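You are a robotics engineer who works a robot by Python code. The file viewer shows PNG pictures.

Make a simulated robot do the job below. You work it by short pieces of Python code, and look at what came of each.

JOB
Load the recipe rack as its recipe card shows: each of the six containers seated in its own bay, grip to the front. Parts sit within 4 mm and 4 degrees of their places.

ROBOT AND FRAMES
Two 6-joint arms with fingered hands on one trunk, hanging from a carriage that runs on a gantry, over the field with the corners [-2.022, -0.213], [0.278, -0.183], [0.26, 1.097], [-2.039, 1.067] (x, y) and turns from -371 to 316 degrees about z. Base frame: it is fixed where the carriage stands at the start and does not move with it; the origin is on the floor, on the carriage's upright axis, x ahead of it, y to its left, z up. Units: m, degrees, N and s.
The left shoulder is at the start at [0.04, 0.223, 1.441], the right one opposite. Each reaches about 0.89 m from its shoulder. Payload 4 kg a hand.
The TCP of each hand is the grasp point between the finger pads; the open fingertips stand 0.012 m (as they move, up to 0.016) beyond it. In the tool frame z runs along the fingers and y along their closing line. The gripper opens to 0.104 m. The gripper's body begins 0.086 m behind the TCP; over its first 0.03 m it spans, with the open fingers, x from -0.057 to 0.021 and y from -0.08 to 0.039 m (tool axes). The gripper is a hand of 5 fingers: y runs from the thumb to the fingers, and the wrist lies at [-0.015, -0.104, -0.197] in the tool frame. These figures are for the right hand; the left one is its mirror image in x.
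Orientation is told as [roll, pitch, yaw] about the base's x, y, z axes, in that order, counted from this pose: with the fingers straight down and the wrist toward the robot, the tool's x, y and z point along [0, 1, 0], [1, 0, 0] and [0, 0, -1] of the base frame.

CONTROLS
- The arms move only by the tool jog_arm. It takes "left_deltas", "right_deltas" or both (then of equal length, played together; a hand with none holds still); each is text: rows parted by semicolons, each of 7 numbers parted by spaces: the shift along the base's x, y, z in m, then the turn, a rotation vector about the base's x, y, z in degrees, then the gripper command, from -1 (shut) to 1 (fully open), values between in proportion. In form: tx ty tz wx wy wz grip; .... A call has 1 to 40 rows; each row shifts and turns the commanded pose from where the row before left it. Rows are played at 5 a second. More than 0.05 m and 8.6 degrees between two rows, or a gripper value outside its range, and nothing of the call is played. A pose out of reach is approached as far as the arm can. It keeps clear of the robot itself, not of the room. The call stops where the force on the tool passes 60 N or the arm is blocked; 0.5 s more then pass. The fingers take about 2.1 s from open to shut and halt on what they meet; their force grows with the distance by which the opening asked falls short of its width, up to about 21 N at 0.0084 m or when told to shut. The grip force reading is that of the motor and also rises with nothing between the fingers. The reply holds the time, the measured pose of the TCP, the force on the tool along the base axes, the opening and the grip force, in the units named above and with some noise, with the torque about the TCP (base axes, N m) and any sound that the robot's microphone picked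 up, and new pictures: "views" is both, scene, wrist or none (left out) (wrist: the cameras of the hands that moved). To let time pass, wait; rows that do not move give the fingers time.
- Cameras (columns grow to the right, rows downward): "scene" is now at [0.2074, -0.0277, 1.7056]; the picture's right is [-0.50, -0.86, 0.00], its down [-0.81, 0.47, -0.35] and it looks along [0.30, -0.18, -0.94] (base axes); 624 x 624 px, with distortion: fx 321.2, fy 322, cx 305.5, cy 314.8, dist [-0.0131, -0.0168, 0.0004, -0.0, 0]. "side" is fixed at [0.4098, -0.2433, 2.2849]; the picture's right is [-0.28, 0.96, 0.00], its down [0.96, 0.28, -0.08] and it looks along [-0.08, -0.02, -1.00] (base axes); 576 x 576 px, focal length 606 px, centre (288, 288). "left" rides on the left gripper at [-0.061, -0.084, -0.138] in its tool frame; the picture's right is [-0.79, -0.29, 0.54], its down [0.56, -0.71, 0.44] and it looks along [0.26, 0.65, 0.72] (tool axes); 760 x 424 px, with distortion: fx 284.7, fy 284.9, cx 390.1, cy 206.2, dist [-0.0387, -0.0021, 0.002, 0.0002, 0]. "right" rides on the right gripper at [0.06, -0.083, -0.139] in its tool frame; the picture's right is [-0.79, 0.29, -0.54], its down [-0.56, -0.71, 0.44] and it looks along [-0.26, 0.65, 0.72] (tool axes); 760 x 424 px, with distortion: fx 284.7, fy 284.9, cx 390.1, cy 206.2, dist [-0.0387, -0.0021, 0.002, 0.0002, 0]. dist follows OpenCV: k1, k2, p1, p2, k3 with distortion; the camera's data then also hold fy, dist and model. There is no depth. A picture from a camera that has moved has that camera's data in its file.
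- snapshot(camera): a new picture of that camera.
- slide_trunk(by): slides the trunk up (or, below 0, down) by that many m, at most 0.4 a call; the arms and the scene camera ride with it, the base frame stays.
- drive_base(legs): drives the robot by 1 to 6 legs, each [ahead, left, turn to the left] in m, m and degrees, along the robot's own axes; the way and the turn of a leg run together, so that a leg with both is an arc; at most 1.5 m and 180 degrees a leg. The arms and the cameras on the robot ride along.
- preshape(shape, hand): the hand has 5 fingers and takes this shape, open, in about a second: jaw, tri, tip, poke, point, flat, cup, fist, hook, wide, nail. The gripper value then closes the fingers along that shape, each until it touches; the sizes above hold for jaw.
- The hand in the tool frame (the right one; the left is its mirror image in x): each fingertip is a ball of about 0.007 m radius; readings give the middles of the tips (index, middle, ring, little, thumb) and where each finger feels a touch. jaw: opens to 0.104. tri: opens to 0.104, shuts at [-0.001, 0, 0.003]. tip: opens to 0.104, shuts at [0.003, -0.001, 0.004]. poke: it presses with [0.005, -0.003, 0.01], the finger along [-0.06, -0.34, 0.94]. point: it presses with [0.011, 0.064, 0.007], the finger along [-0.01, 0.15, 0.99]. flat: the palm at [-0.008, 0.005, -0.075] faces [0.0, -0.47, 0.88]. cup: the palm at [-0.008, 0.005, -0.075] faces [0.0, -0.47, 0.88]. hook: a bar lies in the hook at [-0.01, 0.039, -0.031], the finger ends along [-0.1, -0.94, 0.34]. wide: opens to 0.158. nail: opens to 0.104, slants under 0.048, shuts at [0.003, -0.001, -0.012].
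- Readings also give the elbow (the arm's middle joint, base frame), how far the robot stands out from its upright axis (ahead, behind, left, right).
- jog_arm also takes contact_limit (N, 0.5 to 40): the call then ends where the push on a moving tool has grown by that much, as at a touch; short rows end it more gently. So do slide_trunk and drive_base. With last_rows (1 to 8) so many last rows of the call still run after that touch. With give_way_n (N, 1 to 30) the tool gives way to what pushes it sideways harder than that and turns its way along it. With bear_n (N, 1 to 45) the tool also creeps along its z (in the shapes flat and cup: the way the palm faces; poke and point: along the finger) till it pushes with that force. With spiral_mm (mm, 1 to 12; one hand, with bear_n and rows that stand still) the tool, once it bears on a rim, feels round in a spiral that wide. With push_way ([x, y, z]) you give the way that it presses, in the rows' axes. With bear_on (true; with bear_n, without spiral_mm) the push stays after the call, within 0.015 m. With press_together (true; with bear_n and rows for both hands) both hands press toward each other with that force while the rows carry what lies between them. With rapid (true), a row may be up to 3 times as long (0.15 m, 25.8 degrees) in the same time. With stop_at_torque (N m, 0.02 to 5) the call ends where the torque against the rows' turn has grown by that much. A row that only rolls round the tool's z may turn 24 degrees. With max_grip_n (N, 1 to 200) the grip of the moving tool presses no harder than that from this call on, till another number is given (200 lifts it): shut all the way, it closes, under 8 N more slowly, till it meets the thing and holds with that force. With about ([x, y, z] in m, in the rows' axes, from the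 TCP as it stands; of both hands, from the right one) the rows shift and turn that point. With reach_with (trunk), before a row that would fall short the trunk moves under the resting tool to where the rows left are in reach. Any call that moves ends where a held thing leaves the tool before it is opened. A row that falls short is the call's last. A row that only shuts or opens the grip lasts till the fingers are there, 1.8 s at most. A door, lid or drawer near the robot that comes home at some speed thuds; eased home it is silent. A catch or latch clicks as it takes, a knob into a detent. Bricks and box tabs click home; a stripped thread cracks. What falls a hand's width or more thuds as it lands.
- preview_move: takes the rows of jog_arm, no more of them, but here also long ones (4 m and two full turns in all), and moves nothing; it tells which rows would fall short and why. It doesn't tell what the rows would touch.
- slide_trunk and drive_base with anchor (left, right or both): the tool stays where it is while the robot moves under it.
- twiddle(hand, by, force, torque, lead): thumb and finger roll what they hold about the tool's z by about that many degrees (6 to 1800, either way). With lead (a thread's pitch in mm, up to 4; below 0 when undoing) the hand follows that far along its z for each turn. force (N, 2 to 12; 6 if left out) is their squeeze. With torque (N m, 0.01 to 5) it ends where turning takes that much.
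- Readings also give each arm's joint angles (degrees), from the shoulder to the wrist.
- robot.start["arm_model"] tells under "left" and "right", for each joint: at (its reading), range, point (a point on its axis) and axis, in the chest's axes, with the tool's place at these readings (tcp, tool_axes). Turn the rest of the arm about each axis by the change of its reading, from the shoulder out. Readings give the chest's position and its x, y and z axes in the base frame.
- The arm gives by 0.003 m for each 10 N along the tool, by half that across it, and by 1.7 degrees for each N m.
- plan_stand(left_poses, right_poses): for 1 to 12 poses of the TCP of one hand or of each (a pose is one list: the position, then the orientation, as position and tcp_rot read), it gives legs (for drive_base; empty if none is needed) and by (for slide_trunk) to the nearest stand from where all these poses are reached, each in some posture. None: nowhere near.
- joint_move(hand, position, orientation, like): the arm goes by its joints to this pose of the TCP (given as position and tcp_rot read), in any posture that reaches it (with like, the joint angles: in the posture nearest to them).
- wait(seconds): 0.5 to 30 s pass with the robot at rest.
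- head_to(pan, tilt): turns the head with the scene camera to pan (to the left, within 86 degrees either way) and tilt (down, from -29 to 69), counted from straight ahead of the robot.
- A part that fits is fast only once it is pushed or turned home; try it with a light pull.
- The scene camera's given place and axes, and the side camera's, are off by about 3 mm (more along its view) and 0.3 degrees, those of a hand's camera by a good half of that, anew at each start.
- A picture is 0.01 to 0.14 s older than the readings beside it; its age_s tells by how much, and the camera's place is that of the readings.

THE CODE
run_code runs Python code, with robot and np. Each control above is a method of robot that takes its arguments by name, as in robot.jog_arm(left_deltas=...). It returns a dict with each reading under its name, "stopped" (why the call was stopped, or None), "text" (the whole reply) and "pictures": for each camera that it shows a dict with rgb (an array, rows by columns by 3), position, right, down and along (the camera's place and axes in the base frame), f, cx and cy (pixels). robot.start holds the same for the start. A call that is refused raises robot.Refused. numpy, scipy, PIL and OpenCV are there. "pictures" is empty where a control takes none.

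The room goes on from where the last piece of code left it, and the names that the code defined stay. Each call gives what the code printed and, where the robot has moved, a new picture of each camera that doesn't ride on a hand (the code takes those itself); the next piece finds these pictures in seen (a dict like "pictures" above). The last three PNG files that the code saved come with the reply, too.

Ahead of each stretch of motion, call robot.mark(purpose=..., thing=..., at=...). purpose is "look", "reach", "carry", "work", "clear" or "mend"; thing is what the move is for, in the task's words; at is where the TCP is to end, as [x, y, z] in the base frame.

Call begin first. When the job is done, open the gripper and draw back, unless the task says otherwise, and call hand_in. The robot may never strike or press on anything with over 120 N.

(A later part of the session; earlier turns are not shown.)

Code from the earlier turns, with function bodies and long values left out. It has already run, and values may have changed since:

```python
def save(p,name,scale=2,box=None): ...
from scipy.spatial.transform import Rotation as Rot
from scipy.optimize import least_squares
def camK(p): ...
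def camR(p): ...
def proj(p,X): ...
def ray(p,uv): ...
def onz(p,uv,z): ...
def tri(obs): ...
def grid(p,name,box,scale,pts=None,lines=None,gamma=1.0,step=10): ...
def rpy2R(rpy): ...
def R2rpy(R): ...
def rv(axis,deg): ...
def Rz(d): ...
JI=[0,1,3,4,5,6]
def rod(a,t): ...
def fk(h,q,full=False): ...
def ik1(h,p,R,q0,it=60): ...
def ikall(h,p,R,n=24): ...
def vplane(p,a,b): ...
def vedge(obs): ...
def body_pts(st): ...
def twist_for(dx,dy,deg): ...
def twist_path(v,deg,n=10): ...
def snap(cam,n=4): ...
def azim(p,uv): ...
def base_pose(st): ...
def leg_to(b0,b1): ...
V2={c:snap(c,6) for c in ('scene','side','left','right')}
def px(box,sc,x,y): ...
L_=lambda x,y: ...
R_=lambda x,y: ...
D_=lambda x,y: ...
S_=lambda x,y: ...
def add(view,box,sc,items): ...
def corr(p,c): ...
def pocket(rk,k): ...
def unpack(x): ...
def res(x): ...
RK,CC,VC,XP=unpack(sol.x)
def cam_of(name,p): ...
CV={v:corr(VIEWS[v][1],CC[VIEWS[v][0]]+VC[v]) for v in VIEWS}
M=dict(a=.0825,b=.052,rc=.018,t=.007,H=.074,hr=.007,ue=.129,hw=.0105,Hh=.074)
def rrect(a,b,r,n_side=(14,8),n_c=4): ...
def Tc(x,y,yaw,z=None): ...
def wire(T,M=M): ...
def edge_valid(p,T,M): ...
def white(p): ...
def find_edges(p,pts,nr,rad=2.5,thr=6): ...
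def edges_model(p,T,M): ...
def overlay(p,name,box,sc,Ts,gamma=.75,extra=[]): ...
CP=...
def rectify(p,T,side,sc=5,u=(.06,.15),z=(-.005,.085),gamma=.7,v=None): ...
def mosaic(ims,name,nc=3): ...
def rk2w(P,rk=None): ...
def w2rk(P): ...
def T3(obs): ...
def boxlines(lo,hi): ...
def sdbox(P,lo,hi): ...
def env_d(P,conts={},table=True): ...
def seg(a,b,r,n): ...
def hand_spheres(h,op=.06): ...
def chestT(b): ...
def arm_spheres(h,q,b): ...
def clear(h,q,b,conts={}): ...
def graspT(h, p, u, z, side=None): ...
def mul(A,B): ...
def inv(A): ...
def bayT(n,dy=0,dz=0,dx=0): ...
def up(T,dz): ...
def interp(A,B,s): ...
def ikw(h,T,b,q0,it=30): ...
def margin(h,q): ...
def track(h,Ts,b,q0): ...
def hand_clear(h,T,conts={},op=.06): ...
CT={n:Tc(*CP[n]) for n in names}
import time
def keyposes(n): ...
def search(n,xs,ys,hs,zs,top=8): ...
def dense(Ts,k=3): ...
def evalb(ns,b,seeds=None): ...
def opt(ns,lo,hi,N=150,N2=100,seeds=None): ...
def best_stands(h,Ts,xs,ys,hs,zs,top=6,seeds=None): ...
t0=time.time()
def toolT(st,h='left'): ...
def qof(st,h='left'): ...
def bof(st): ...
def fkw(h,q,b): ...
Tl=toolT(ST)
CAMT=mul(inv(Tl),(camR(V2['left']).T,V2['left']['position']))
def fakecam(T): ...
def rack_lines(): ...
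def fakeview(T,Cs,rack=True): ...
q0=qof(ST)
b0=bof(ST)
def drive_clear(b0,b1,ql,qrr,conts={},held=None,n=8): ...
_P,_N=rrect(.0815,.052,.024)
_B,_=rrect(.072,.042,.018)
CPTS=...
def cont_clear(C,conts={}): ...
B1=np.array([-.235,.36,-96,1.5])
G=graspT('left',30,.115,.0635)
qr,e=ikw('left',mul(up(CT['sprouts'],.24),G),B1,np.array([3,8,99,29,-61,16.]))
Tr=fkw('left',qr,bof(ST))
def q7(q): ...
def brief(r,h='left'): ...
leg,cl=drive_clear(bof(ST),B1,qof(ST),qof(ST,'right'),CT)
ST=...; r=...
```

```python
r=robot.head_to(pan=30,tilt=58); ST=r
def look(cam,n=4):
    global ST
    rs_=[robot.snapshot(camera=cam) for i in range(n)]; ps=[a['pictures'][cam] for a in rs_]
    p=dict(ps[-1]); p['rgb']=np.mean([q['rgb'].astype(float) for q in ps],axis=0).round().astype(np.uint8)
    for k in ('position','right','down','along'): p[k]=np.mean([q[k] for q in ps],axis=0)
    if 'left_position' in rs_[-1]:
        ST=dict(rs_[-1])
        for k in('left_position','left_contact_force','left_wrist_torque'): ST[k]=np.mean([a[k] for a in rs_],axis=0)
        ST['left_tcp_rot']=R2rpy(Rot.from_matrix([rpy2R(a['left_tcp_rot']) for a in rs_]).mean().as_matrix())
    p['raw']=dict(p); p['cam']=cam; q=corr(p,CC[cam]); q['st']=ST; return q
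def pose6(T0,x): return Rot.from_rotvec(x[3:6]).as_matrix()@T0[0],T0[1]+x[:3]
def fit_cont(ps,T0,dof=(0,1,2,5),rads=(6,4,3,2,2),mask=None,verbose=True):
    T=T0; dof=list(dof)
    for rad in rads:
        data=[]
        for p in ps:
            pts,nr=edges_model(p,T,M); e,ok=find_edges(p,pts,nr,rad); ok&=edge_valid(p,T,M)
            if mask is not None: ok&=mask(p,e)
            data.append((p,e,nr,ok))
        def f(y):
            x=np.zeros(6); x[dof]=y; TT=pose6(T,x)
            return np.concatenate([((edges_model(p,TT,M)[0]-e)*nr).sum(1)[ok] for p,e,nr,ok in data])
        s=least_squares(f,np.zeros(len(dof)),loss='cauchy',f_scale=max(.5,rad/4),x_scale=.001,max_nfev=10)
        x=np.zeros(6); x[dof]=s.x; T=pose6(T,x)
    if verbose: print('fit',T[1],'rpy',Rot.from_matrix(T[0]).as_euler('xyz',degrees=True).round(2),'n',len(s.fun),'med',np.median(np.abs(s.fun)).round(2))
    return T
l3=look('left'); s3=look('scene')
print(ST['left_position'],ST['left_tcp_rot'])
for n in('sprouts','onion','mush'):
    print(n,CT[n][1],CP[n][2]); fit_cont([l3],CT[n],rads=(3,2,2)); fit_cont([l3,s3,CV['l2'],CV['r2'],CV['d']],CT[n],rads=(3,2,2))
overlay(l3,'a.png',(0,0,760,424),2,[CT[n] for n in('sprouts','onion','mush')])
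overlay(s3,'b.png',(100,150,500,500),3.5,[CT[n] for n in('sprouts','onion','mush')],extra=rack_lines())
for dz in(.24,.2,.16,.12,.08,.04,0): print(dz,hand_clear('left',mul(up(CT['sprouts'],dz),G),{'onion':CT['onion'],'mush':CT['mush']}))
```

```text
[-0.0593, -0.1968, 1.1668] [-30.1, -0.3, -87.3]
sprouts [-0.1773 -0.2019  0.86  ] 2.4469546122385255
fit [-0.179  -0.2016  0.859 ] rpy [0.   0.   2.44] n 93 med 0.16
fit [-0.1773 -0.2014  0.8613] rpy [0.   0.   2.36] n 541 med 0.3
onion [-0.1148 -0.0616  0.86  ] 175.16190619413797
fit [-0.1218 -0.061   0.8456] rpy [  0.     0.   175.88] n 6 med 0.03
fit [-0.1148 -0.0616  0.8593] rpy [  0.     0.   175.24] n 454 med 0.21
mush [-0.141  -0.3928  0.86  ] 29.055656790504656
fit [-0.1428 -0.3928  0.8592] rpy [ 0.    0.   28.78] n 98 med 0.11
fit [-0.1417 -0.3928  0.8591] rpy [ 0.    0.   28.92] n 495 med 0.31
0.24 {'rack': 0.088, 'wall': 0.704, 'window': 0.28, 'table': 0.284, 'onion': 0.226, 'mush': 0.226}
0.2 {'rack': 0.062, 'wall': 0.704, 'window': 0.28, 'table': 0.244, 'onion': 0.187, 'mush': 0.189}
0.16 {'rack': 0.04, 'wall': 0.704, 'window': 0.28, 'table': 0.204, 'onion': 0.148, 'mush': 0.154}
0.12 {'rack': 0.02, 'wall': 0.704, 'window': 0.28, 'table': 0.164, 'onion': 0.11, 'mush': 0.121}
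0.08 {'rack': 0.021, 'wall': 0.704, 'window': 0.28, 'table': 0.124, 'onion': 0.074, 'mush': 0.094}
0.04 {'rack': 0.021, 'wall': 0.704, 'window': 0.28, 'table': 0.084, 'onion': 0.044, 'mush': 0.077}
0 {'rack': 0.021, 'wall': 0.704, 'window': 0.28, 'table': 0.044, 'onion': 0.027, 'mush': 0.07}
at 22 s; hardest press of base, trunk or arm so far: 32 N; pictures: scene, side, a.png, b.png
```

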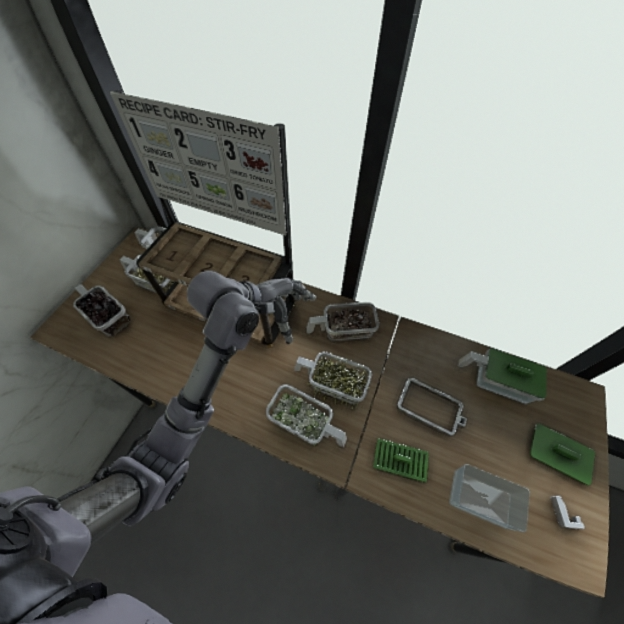

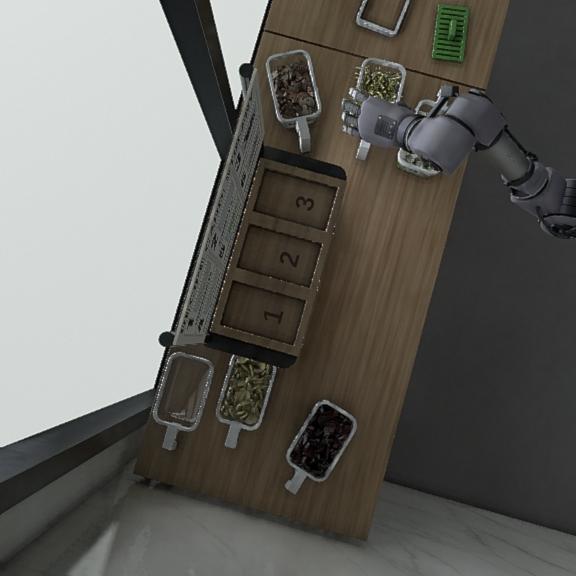

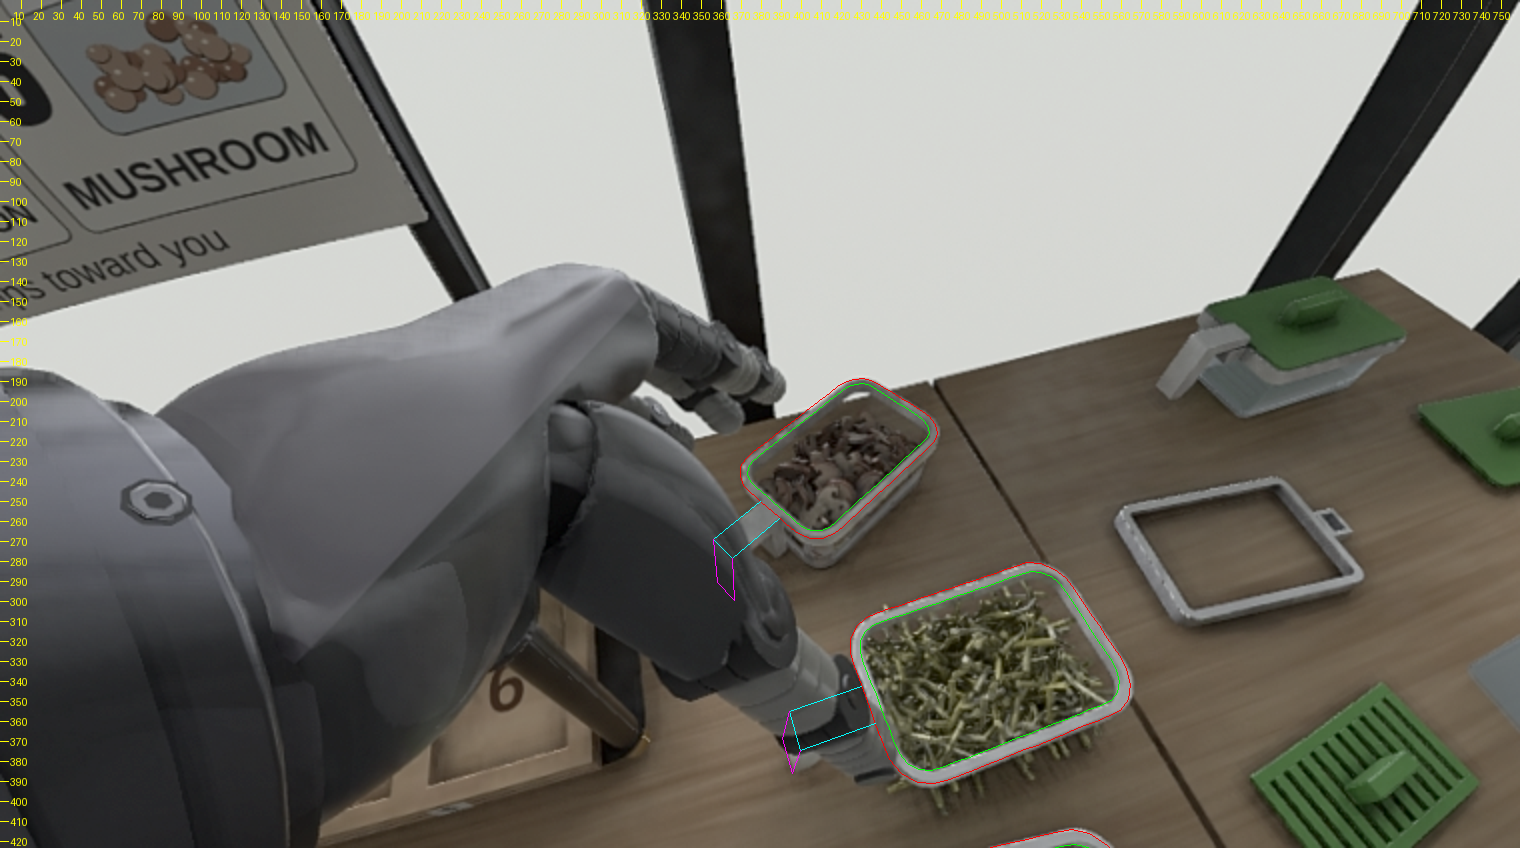

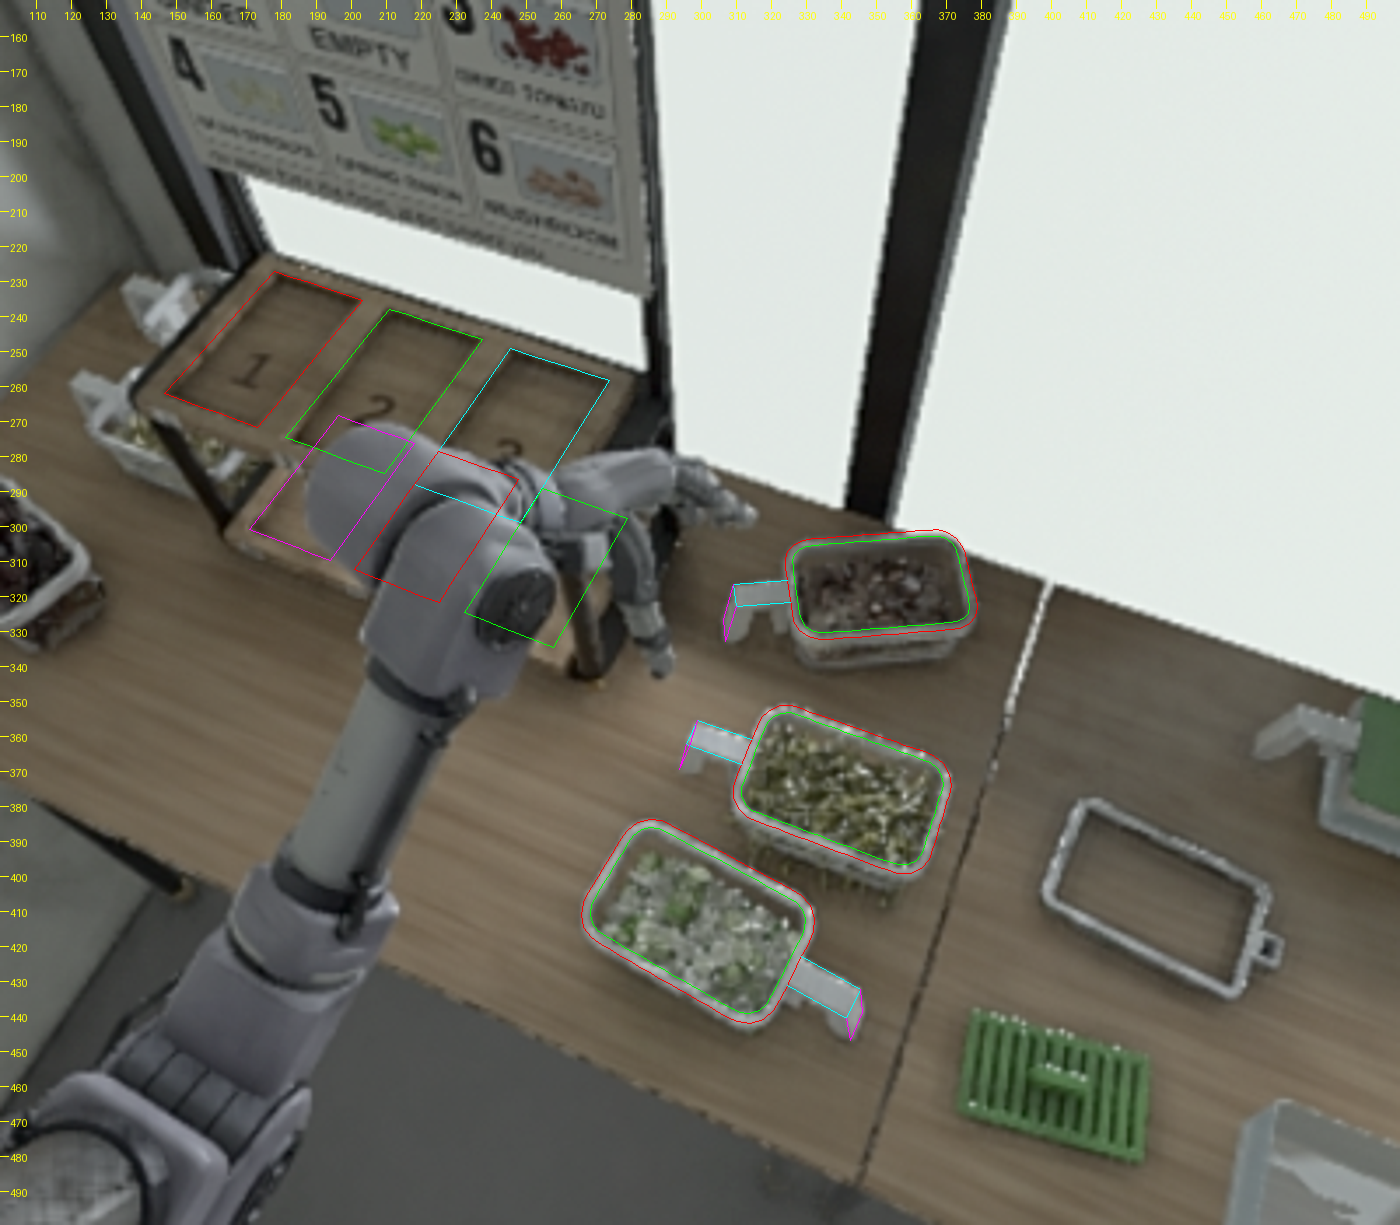

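```python
def smooth_path(Ts,blend=.04):
    # polyline of poses -> dense poses with rounded corners
    P=[]; 
    def dist(A,B): return max(np.linalg.norm(B[1]-A[1]),Rot.from_matrix(B[0]@A[0].T).magnitude()*.25,1e-6)
    cur=Ts[0]
    for i in range(1,len(Ts)):
        bl=blend[i] if not np.isscalar(blend) else blend
        if i<len(Ts)-1 and bl>0:
            d0=dist(Ts[i-1],Ts[i]); d1=dist(Ts[i],Ts[i+1]); b=min(bl,d0*.5,d1*.5)
            A=interp(Ts[i],Ts[i-1],b/d0); B=interp(Ts[i],Ts[i+1],b/d1)
            P+=[interp(cur,A,s) for s in np.linspace(0,1,25)[:-1]]
            P+=[interp(interp(A,Ts[i],s),interp(Ts[i],B,s),s) for s in np.linspace(0,1,15)[:-1]]; cur=B
        else:
            P+=[interp(cur,Ts[i],s) for s in np.linspace(0,1,25)[:-1]]; cur=Ts[i]
    return P+[Ts[-1]]
def sample(P,v=.03,w=6,ramp=3):
    d=np.array([max(np.linalg.norm(B[1]-A[1])/v,np.degrees(Rot.from_matrix(B[0]@A[0].T).magnitude())/w) for A,B in zip(P[:-1],P[1:])])
    s=np.r_[0,np.cumsum(d+1e-9)]; n=1
    while True:
        k=np.arange(n)+1; sp=np.minimum(1,np.minimum(k,n+1-k)/(ramp+1.))
        if sp.sum()>=s[-1]: break
        n+=1
    ss=np.cumsum(sp)/sp.sum()*s[-1]; out=[]
    for a in ss:
        i=min(np.searchsorted(s,a)-1,len(P)-2); i=max(i,0); out.append(interp(P[i],P[i+1],min(1,(a-s[i])/(s[i+1]-s[i]))))
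    return out
def rows_of(T0,Ts,g):
    g=np.full(len(Ts),g) if np.isscalar(g) else g; out=[]; A=T0
    for B,gg in zip(Ts,g):
        out.append(' '.join(f'{a:.5f}' for a in np.r_[B[1]-A[1],np.degrees(Rot.from_matrix(B[0]@A[0].T).as_rotvec()),gg])); A=B
    return '; '.join(out)
def gof(op): return op/.104*2-1
def check(Ts,conts={},held=None,b=None,q0=None,show=True):
    b=bof(ST) if b is None else b; q0=qof(ST) if q0 is None else q0
    qs=track('left',Ts,b,q0)
    if qs is None: print('IK FAIL'); return None
    res={}
    for T,q in zip(Ts,qs):
        for k,v in clear('left',q,b,conts).items(): res[k]=min(res.get(k,9),round(v,3))
        if held is not None:
            for k,v in cont_clear(mul(T,inv(held)),conts).items(): res['c:'+k]=min(res.get('c:'+k,9),v)
    if show: print('rows',len(Ts),'margin',round(min(margin('left',q) for q in qs)),'maxstep',np.abs(np.diff(np.r_[[q0],qs],axis=0)).max().round(1),'end',qs[-1].round(),{k:v for k,v in res.items() if v<.08})
    return qs,res
def plan(way,v=.03,w=6,blend=.04,ramp=3): return sample(smooth_path([toolT(ST)]+way,blend),v,w,ramp)
def go(Ts,g,**kw):
    global ST
    r=robot.jog_arm(left_deltas=rows_of(toolT(ST),Ts,g),**kw); ST=r; brief(r)
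    T=toolT(r); print('   err mm',((T[1]-Ts[-1][1])*1000).round(1),'deg',np.degrees(Rot.from_matrix(T[0]@Ts[-1][0].T).as_rotvec()).round(2)); return r
def others(*ns): return {k:v for k,v in CT.items() if k not in ns}
CT['sprouts']=Tc(-.1782,-.2016,2.44)
Tg=mul(CT['sprouts'],G)
Ts=plan([up(Tg,.03)],v=.04)
check(Ts,others('sprouts'))
print(robot.preview_move(left_deltas=rows_of(toolT(ST),Ts,0.))['text'])
robot.mark(purpose='reach',thing='bean sprouts container',at=[float(a) for a in Tg[1]])
r=go(Ts,gof(.055))
l4=look('left')
Cf=fit_cont([l4],CT['sprouts'],rads=(5,3,2,2)); fit_cont([l4,l3],CT['sprouts'],rads=(5,3,2,2))
print(ST['left_fingertips'])
overlay(l4,'a.png',(300,120,760,424),3.3,[Cf]); grid(l4,'b.png',(300,120,760,424),3.3,gamma=.75)
```

```text
rows 9 margin 28 maxstep 5.7 end [  6.   6.  86.  30. -51.  10.] {'rack': 0.02, 'table': 0.074, 'onion': 0.038, 'mush': 0.074}
every row is in reach
left fingertips at the last pose, as now bent (base frame): [[-0.069, -0.255, 0.959], [-0.052, -0.255, 0.947], [-0.031, -0.254, 0.94], [-0.002, -0.249, 0.944], [-0.064, -0.138, 0.954]]
t 24.6 stopped: None | pos [-0.0605, -0.1959, 0.9563] rot [-30.2, -0.1, -87.6] F [1.7, -0.2, 0.9] M [0.03, 0.0, 0.04] open 0.0555 0.0 q [5.9, 6.5, 0.0, 86.1, 30.2, -51.0, 10.1] base [-0.2343, 0.3598, -96.1] 1.5003
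    left joints allow a turn about the tool's z of: [80.0, -140.0]
   err mm [1.3 0.7 0.2] deg [-0.11  0.2  -0.04]
fit [-0.1784 -0.2019  0.8578] rpy [0.   0.   2.16] n 98 med 0.26
fit [-0.1787 -0.2019  0.8577] rpy [0.   0.   2.19] n 191 med 0.29
[[-0.0086, 0.0351, 0.004], [0.0099, 0.0346, 0.004], [0.0293, 0.0348, -0.0003], [0.0506, 0.0357, -0.0125], [-0.0002, -0.036, 0.0031]]
at 25 s; hardest press of base, trunk or arm so far: 32 N; pictures: scene, side, a.png, b.png
```

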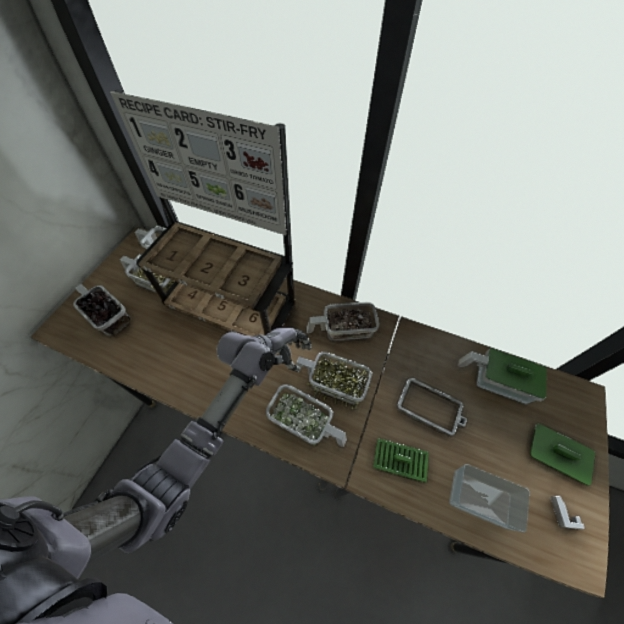

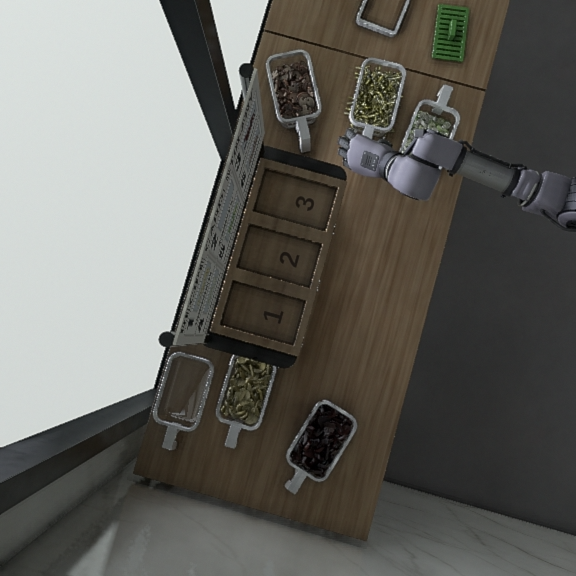

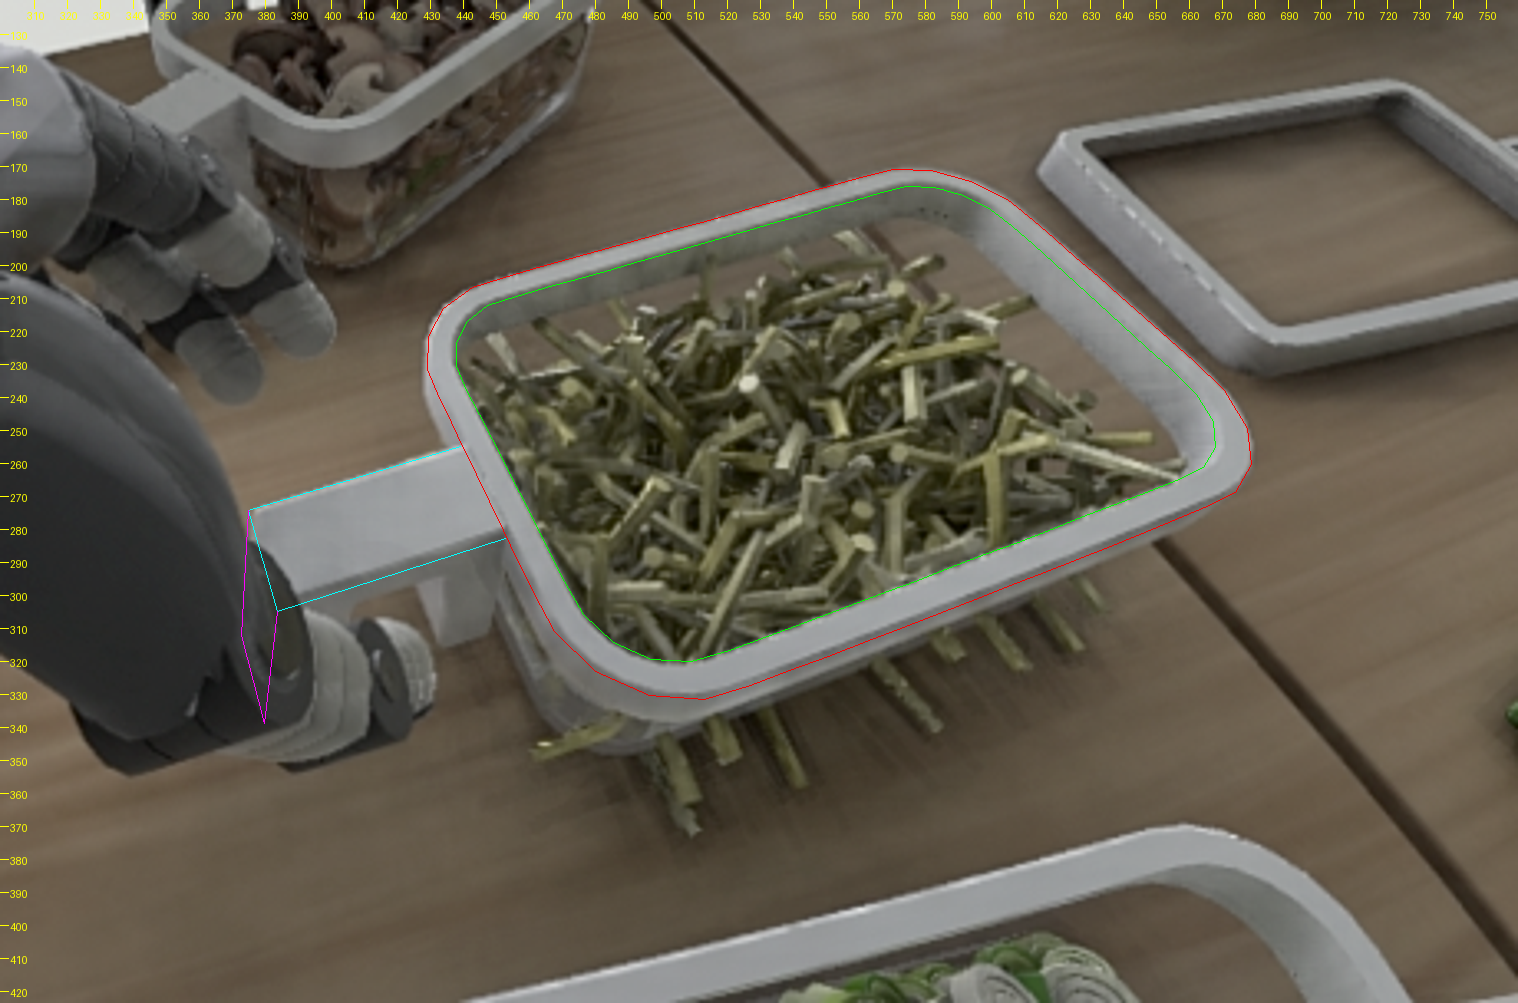

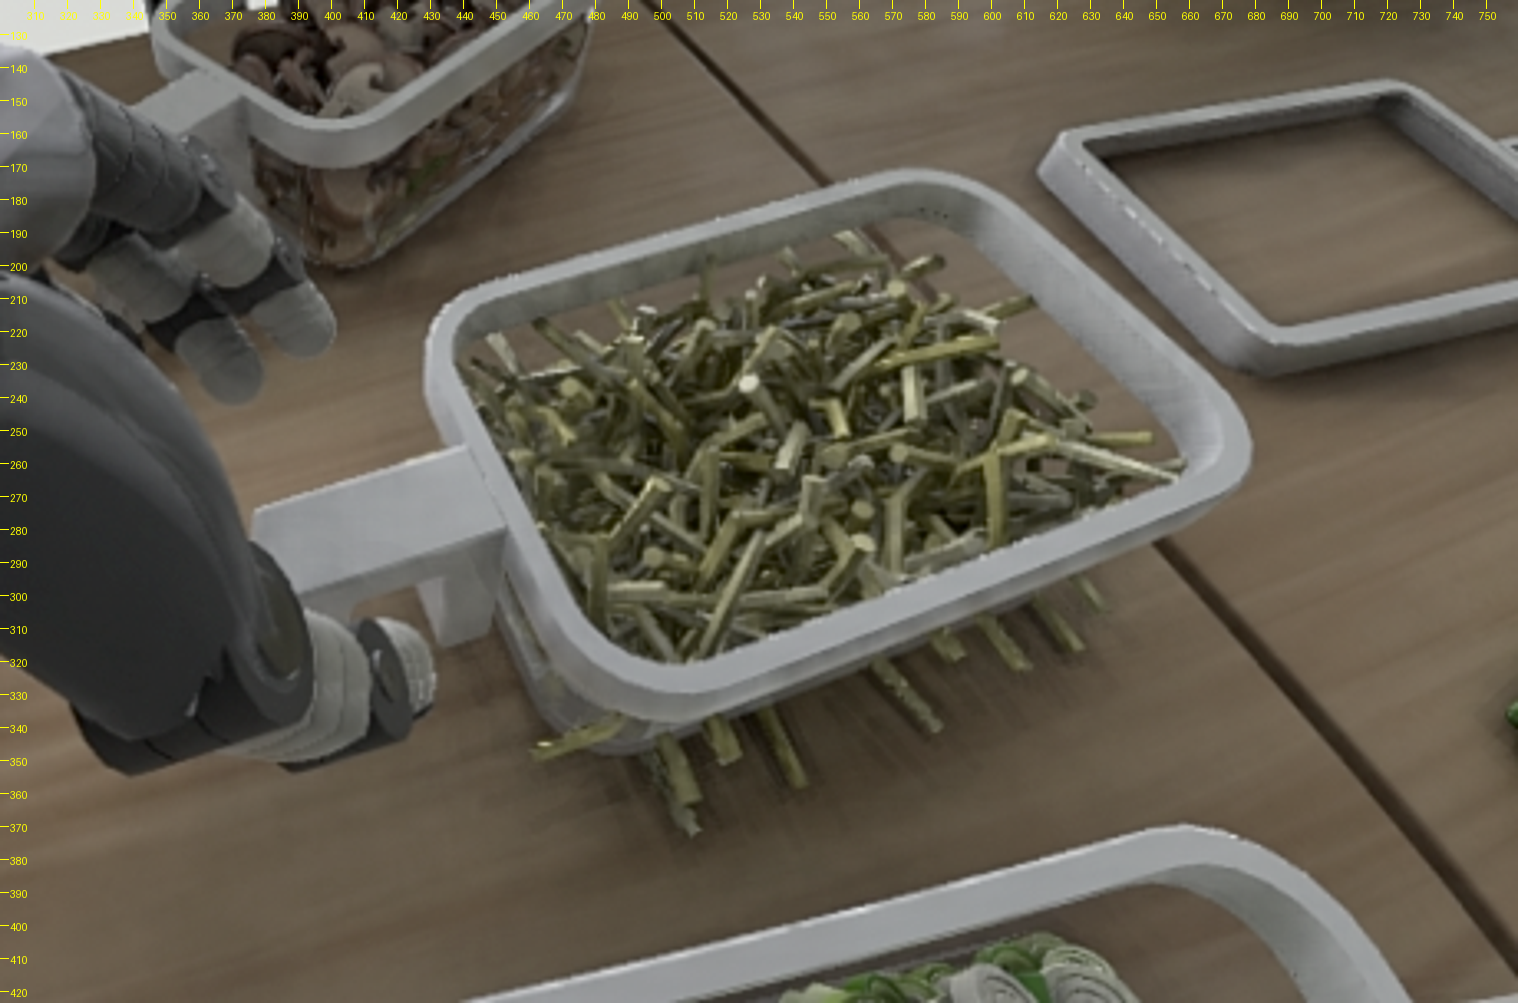

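```python
def tips_lines(p,st,rad=.007):
    T=toolT(st); L=[]
    for t in st['left_fingertips']:
        c=T[0]@t+T[1]; d=c-p['position']; d/=np.linalg.norm(d); a=np.cross(d,[0,0,1]); a/=np.linalg.norm(a); b=np.cross(d,a)
        L.append(np.array([c+rad*(np.cos(x)*a+np.sin(x)*b) for x in np.linspace(0,2*np.pi,24)]))
    return L
ks=['a','b','rc','t','hr','hw','ue','Hh']
T=Cf; M2=dict(M); Tm=CT['mush']
for rad in(2,2,1.5):
    data=[]
    for p,w in((l4,0),(l3,0),(l3,1),(l4,1)):
        pts,nr=edges_model(p,(T,Tm)[w],M2); e,ok=find_edges(p,pts,nr,rad); ok&=edge_valid(p,(T,Tm)[w],M2); data.append((p,w,e,nr,ok))
    def f(y):
        m=dict(M2); m.update(zip(ks,y[7:])); TT=[pose6(T,np.r_[y[:3],0,0,y[3]]),pose6(Tm,np.r_[y[4:6],y[2]+T[1][2]-Tm[1][2],0,0,y[6]])]
        return np.r_[np.concatenate([((edges_model(p,TT[w],m)[0]-e)*nr).sum(1)[ok] for p,w,e,nr,ok in data]),(y[7:]-[M[k] for k in ks])/.003]
    s=least_squares(f,np.r_[np.zeros(7),[M2[k] for k in ks]],loss='cauchy',f_scale=.5,x_scale=.001,max_nfev=10)
    y=s.x; M2.update(zip(ks,y[7:])); Tm=pose6(Tm,np.r_[y[4:6],y[2]+T[1][2]-Tm[1][2],0,0,y[6]]); T=pose6(T,np.r_[y[:3],0,0,y[3]])
print({k:round(float(v),4) for k,v in M2.items()},np.median(np.abs(s.fun)),T[1],Tm[1],Rot.from_matrix(T[0]).as_euler('xyz',degrees=True),Rot.from_matrix(Tm[0]).as_euler('xyz',degrees=True))
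im1=grid(l4,None,(330,170,470,360),5,lines=[proj(l4,l) for l in tips_lines(l4,l4['st'])],gamma=.7)
im2=rectify(l4,T,1,sc=8,v=.0105)
mosaic([im1,im2],'a.png',2)
im=rectify(l4,Tm,1,sc=6,u=(-.09,.1),v=.043); im.save('b.png')
```

```text
{'a': 0.0817, 'b': 0.052, 'rc': 0.0243, 't': 0.0065, 'H': 0.0727, 'hr': 0.0127, 'ue': 0.129, 'hw': 0.0111, 'Hh': 0.0732} 0.19265837661791313 [-0.1794 -0.2022  0.8571] [-0.1433 -0.3948  0.8571] [0.     0.     2.3186] [ 0.      0.     28.9123]
at 25 s; hardest press of base, trunk or arm so far: 32 N; pictures: a.png, b.png
```

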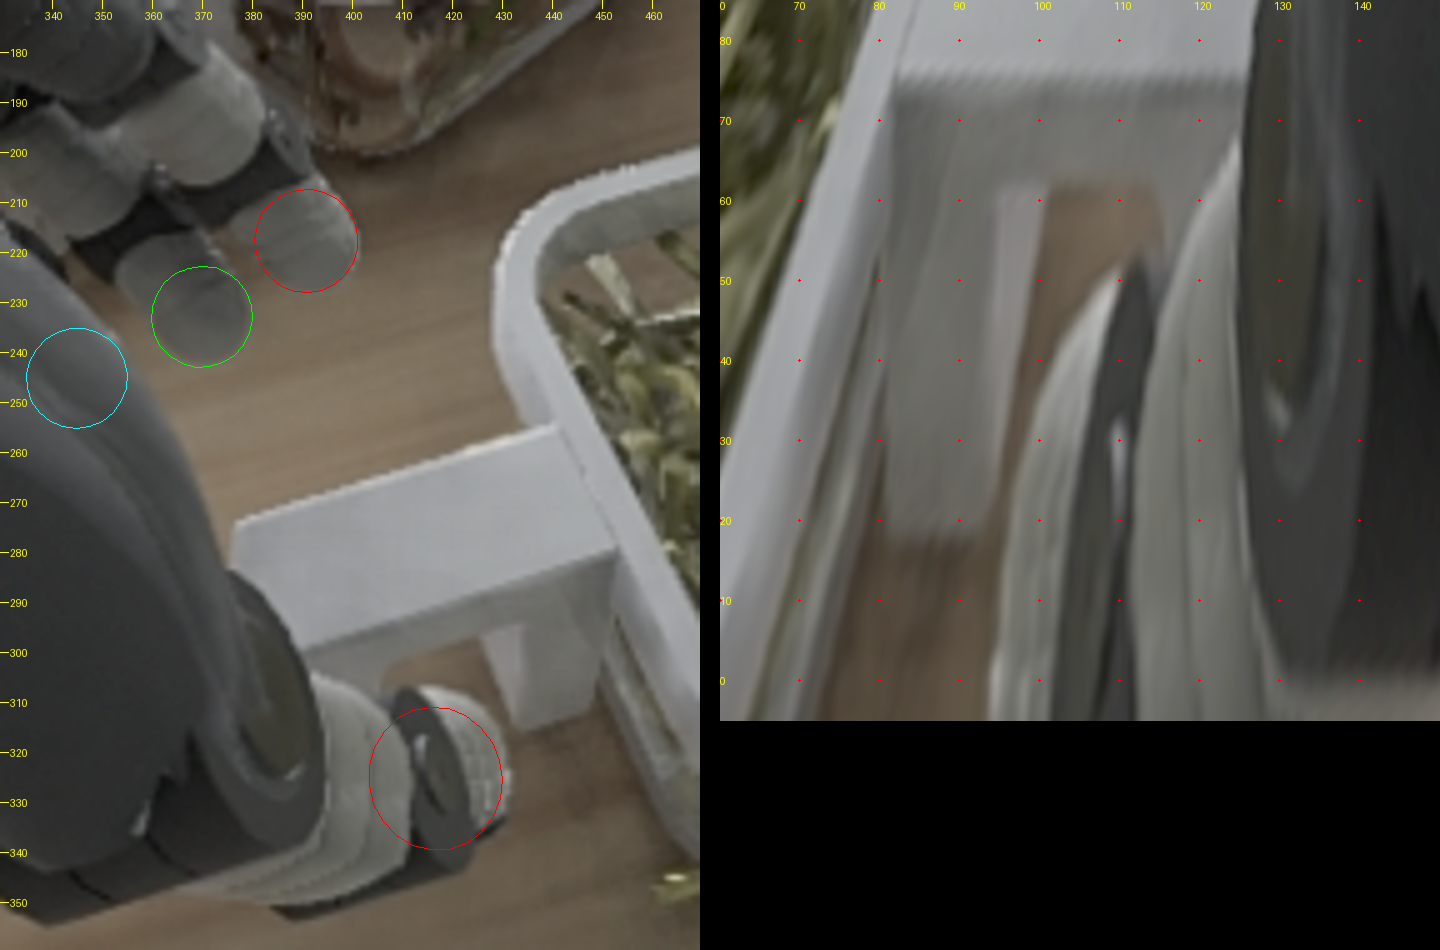

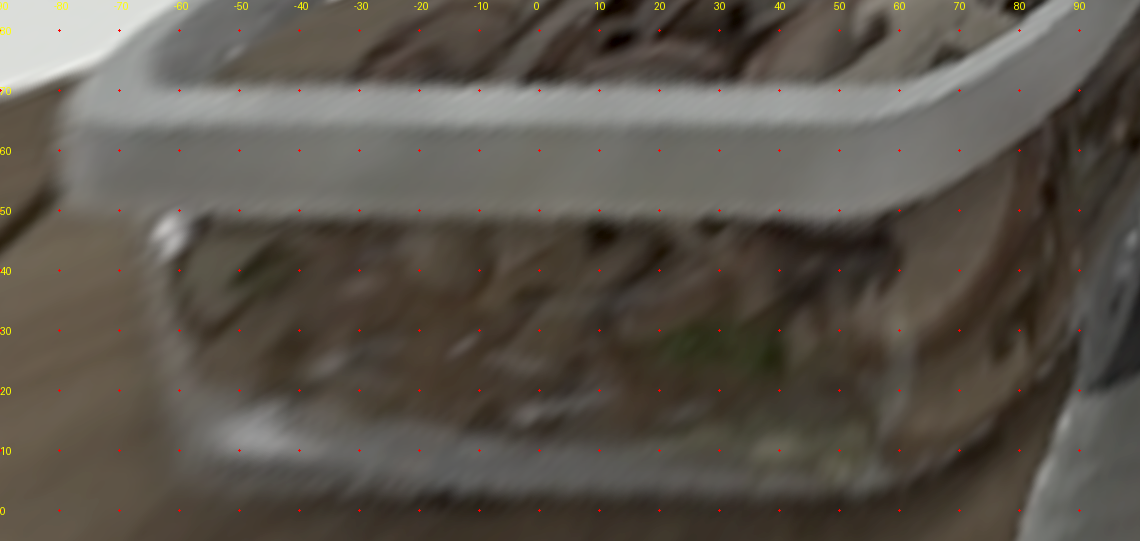

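```python
M.update(M2); ZC=.8571
CT['sprouts']=T; CT['mush']=Tm
G=graspT('left',30,.116,.065); Tg=mul(CT['sprouts'],G)
F0=robot.wait(seconds=.5); ST=F0; print(F0['left_contact_force'],F0['left_wrist_torque'])
Ts=plan([Tg],v=.015,ramp=1); check(Ts,others('sprouts'))
r=go(Ts+[Ts[-1]],[gof(.055)]*len(Ts)+[-1])
print(r['text'])
l5=look('left')
C5=fit_cont([l5],CT['sprouts'],dof=range(6),rads=(6,4,3,2,2))
def tips_in(C,st): 
    T=toolT(st); return ((np.array(st['left_fingertips'])@T[0].T+T[1]-C[1])@C[0]*1000).round(1)
print(tips_in(C5,ST))
grid(l5,'a.png',(300,100,760,424),3.3,gamma=.75)
```

```text
[0.1, -0.4, 0.0] [-0.01, 0.01, 0.01]
rows 4 margin 29 maxstep 2.5 end [  7.   6.  79.  32. -46.   6.] {'rack': 0.021, 'table': 0.042, 'onion': 0.027, 'mush': 0.072}
t 28.4 stopped: None | pos [-0.0643, -0.1975, 0.9244] rot [-29.7, 0.1, -87.6] F [-0.6, 0.3, 0.4] M [-0.05, 0.04, -0.02] open 0.013 20.7 q [7.6, 5.6, 0.0, 78.8, 31.4, -46.5, 6.4] base [-0.2343, 0.3598, -96.1] 1.5003
    left_touch: [[-0.0059, 0.009, 0.0039], [0.0098, 0.0086, 0.0041], [0.0239, 0.0097, 0.0081], -, [-0.0001, -0.013, 0.003]]
    left joints allow a turn about the tool's z of: [70.0, -130.0]
   err mm [-2.3 -0.  -0.3] deg [ 0.11 -0.3   0.08]
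t: 28.4
left_position: [-0.0643, -0.1975, 0.9244]
left_tcp_rot: [-29.7, 0.1, -87.6]
left_contact_force: [-0.6, 0.3, 0.4]
left_wrist_torque: [-0.05, 0.04, -0.02]
left_opening: 0.013
left_grip_force: 20.7
left_shape: jaw
left_fingertips: [[-0.0072, 0.0131, 0.0041], [0.0105, 0.0142, 0.0042], [0.0268, 0.0104, 0.0009], [0.0452, 0.009, -0.0111], [0.0003, -0.0181, 0.0031]]
left_touch: [[-0.0059, 0.009, 0.0039], [0.0098, 0.0086, 0.0041], [0.0239, 0.0097, 0.0081], -, [-0.0001, -0.013, 0.003]]
left_joint angles: [7.6, 5.6, 0.0, 78.8, 31.4, -46.5, 6.4]
left_elbow: [0.011, 0.2197, 1.1644]
right_position: [-0.7153, -0.0297, 1.5416]
right_tcp_rot: [-0.3, -0.1, -96.1]
right_contact_force: [-0.7, -0.1, -0.1]
right_wrist_torque: [0.0, -0.04, -0.01]
right_opening: 0.1037
right_grip_force: 0.1
right_shape: jaw
right_fingertips: [[0.011, 0.0577, 0.0027], [-0.01, 0.0592, 0.0038], [-0.0311, 0.0594, -0.0001], [-0.0548, 0.0549, -0.0179], [0.0003, -0.0594, 0.0013]]
right_joint angles: [14.4, 130.1, 0.0, 117.9, 115.7, -51.9, 27.3]
right_elbow: [-0.719, 0.3964, 1.7234]
left joints allow a turn about the tool's z of: [70.0, -130.0]
trunk travel left (down, up): [-0.673, 0.127]
robot x, y, heading: [-0.2343, 0.3598, -96.1]
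stands out: [0.588, 0.094, 0.374, 0.565]
chest position: [-0.233, 0.3601, 1.5003]
chest axes: [[-0.1033, -0.9947, 0.0001], [0.9947, -0.1033, 0.0], [0.0, 0.0001, 1.0]]
head pan, tilt: [30.0, 58.0]
hardest press of base, trunk or arm so far: 32 N
stops so far: 1
fit [-0.1798 -0.2028  0.8577] rpy [-0.13  0.04  2.4 ] n 98 med 0.17
[[107.3 -12.8  66.7]
 [122.6 -13.8  57.8]
 [138.4 -10.   52.7]
 [160.4  -8.6  54. ]
 [114.3  18.4  64. ]]
at 28 s; hardest press of base, trunk or arm so far: 32 N; pictures: scene, side, a.png
```

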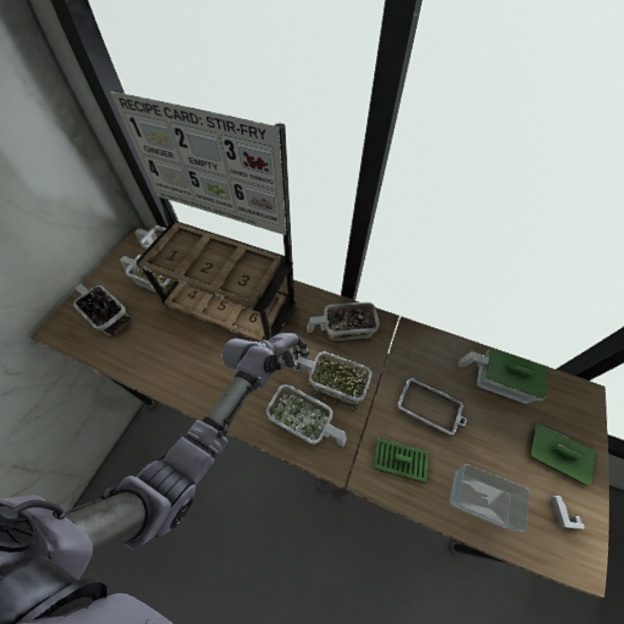

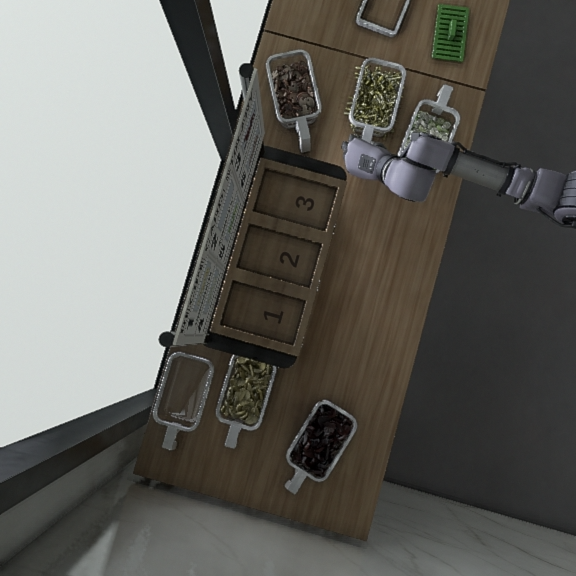

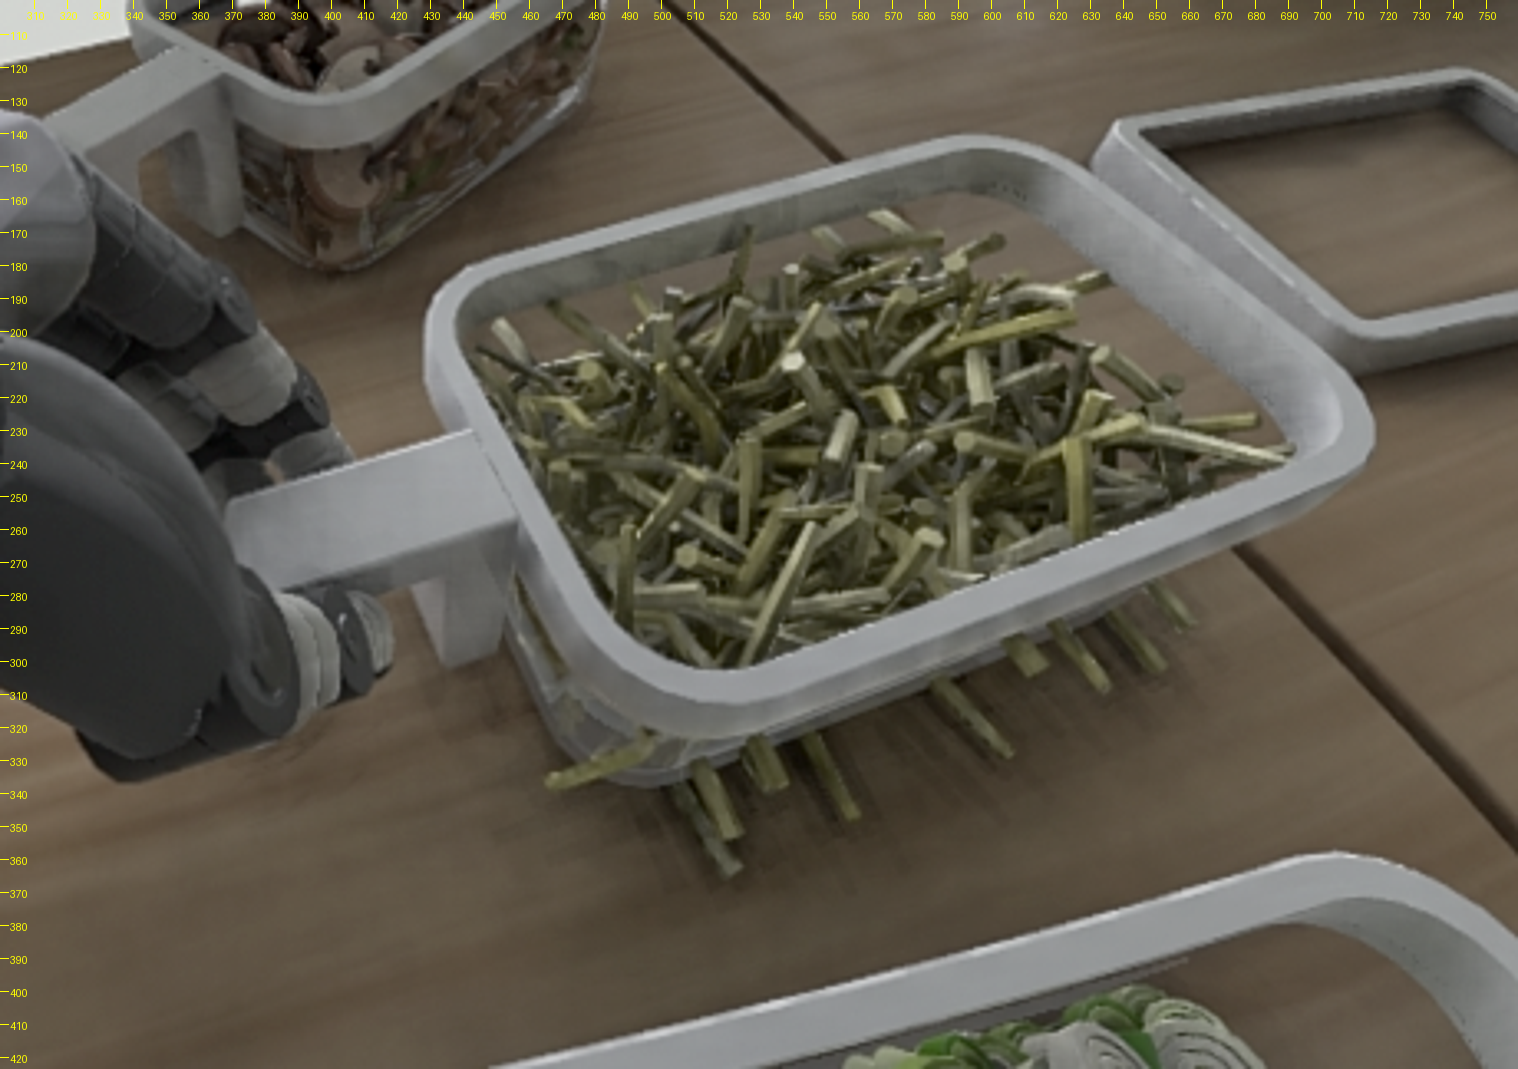

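```python
robot.mark(purpose='carry',thing='bean sprouts container',at=[float(a) for a in mul(bayT(4,0,-.01),G)[1]])
H0=mul(inv(C5),toolT(ST))
Ts=plan([up(toolT(ST),.025)],v=.012,ramp=1)
r=go(Ts+[Ts[-1]]*3,-1)
l6=look('left')
best=None
for a in(0,5,10,15):
    Ct=mul(mul(toolT(ST),(rv([0,1,0],a),np.zeros(3))),inv(H0)); 
    Cx=fit_cont([l6],Ct,dof=range(6),rads=(8,6,4,3,2,2))
grid(l6,'a.png',(300,100,760,424),3.3,gamma=.75)
```

```text
t 30.1 stopped: None | pos [-0.0629, -0.1994, 0.9494] rot [-29.8, 0.5, -87.5] F [0.2, -0.3, -2.1] M [-0.01, -0.15, 0.0] open 0.0123 21.0 q [6.9, 5.9, 0.0, 84.0, 29.7, -50.6, 9.6] base [-0.2343, 0.3598, -96.1] 1.5003
    left_mean force: [-0.02, 0.15, -2.0]
    left_touch: [[-0.0063, 0.0091, 0.0036], [0.0101, 0.0083, 0.0037], [0.0239, 0.0078, 0.0058], -, [0.0002, -0.0128, 0.0036]]
    right_mean force: [-0.04, -0.06, -0.22]
    left joints allow a turn about the tool's z of: [80.0, -140.0]
   err mm [ 1.4 -1.9  0. ] deg [0.4  0.12 0.1 ]
fit [-0.1802 -0.2046  0.8788] rpy [-1.03 -0.8   2.14] n 55 med 0.37
fit [-0.173  -0.2017  0.8683] rpy [ 2.63 -6.6   3.32] n 94 med 0.14
fit [-0.1682 -0.2066  0.8621] rpy [ -0.01 -10.46   4.72] n 70 med 0.55
fit [-0.1614 -0.2038  0.8484] rpy [  3.27 -16.8    3.89] n 67 med 0.51
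at 30 s; hardest press of base, trunk or arm so far: 32 N; pictures: scene, side, a.png
```

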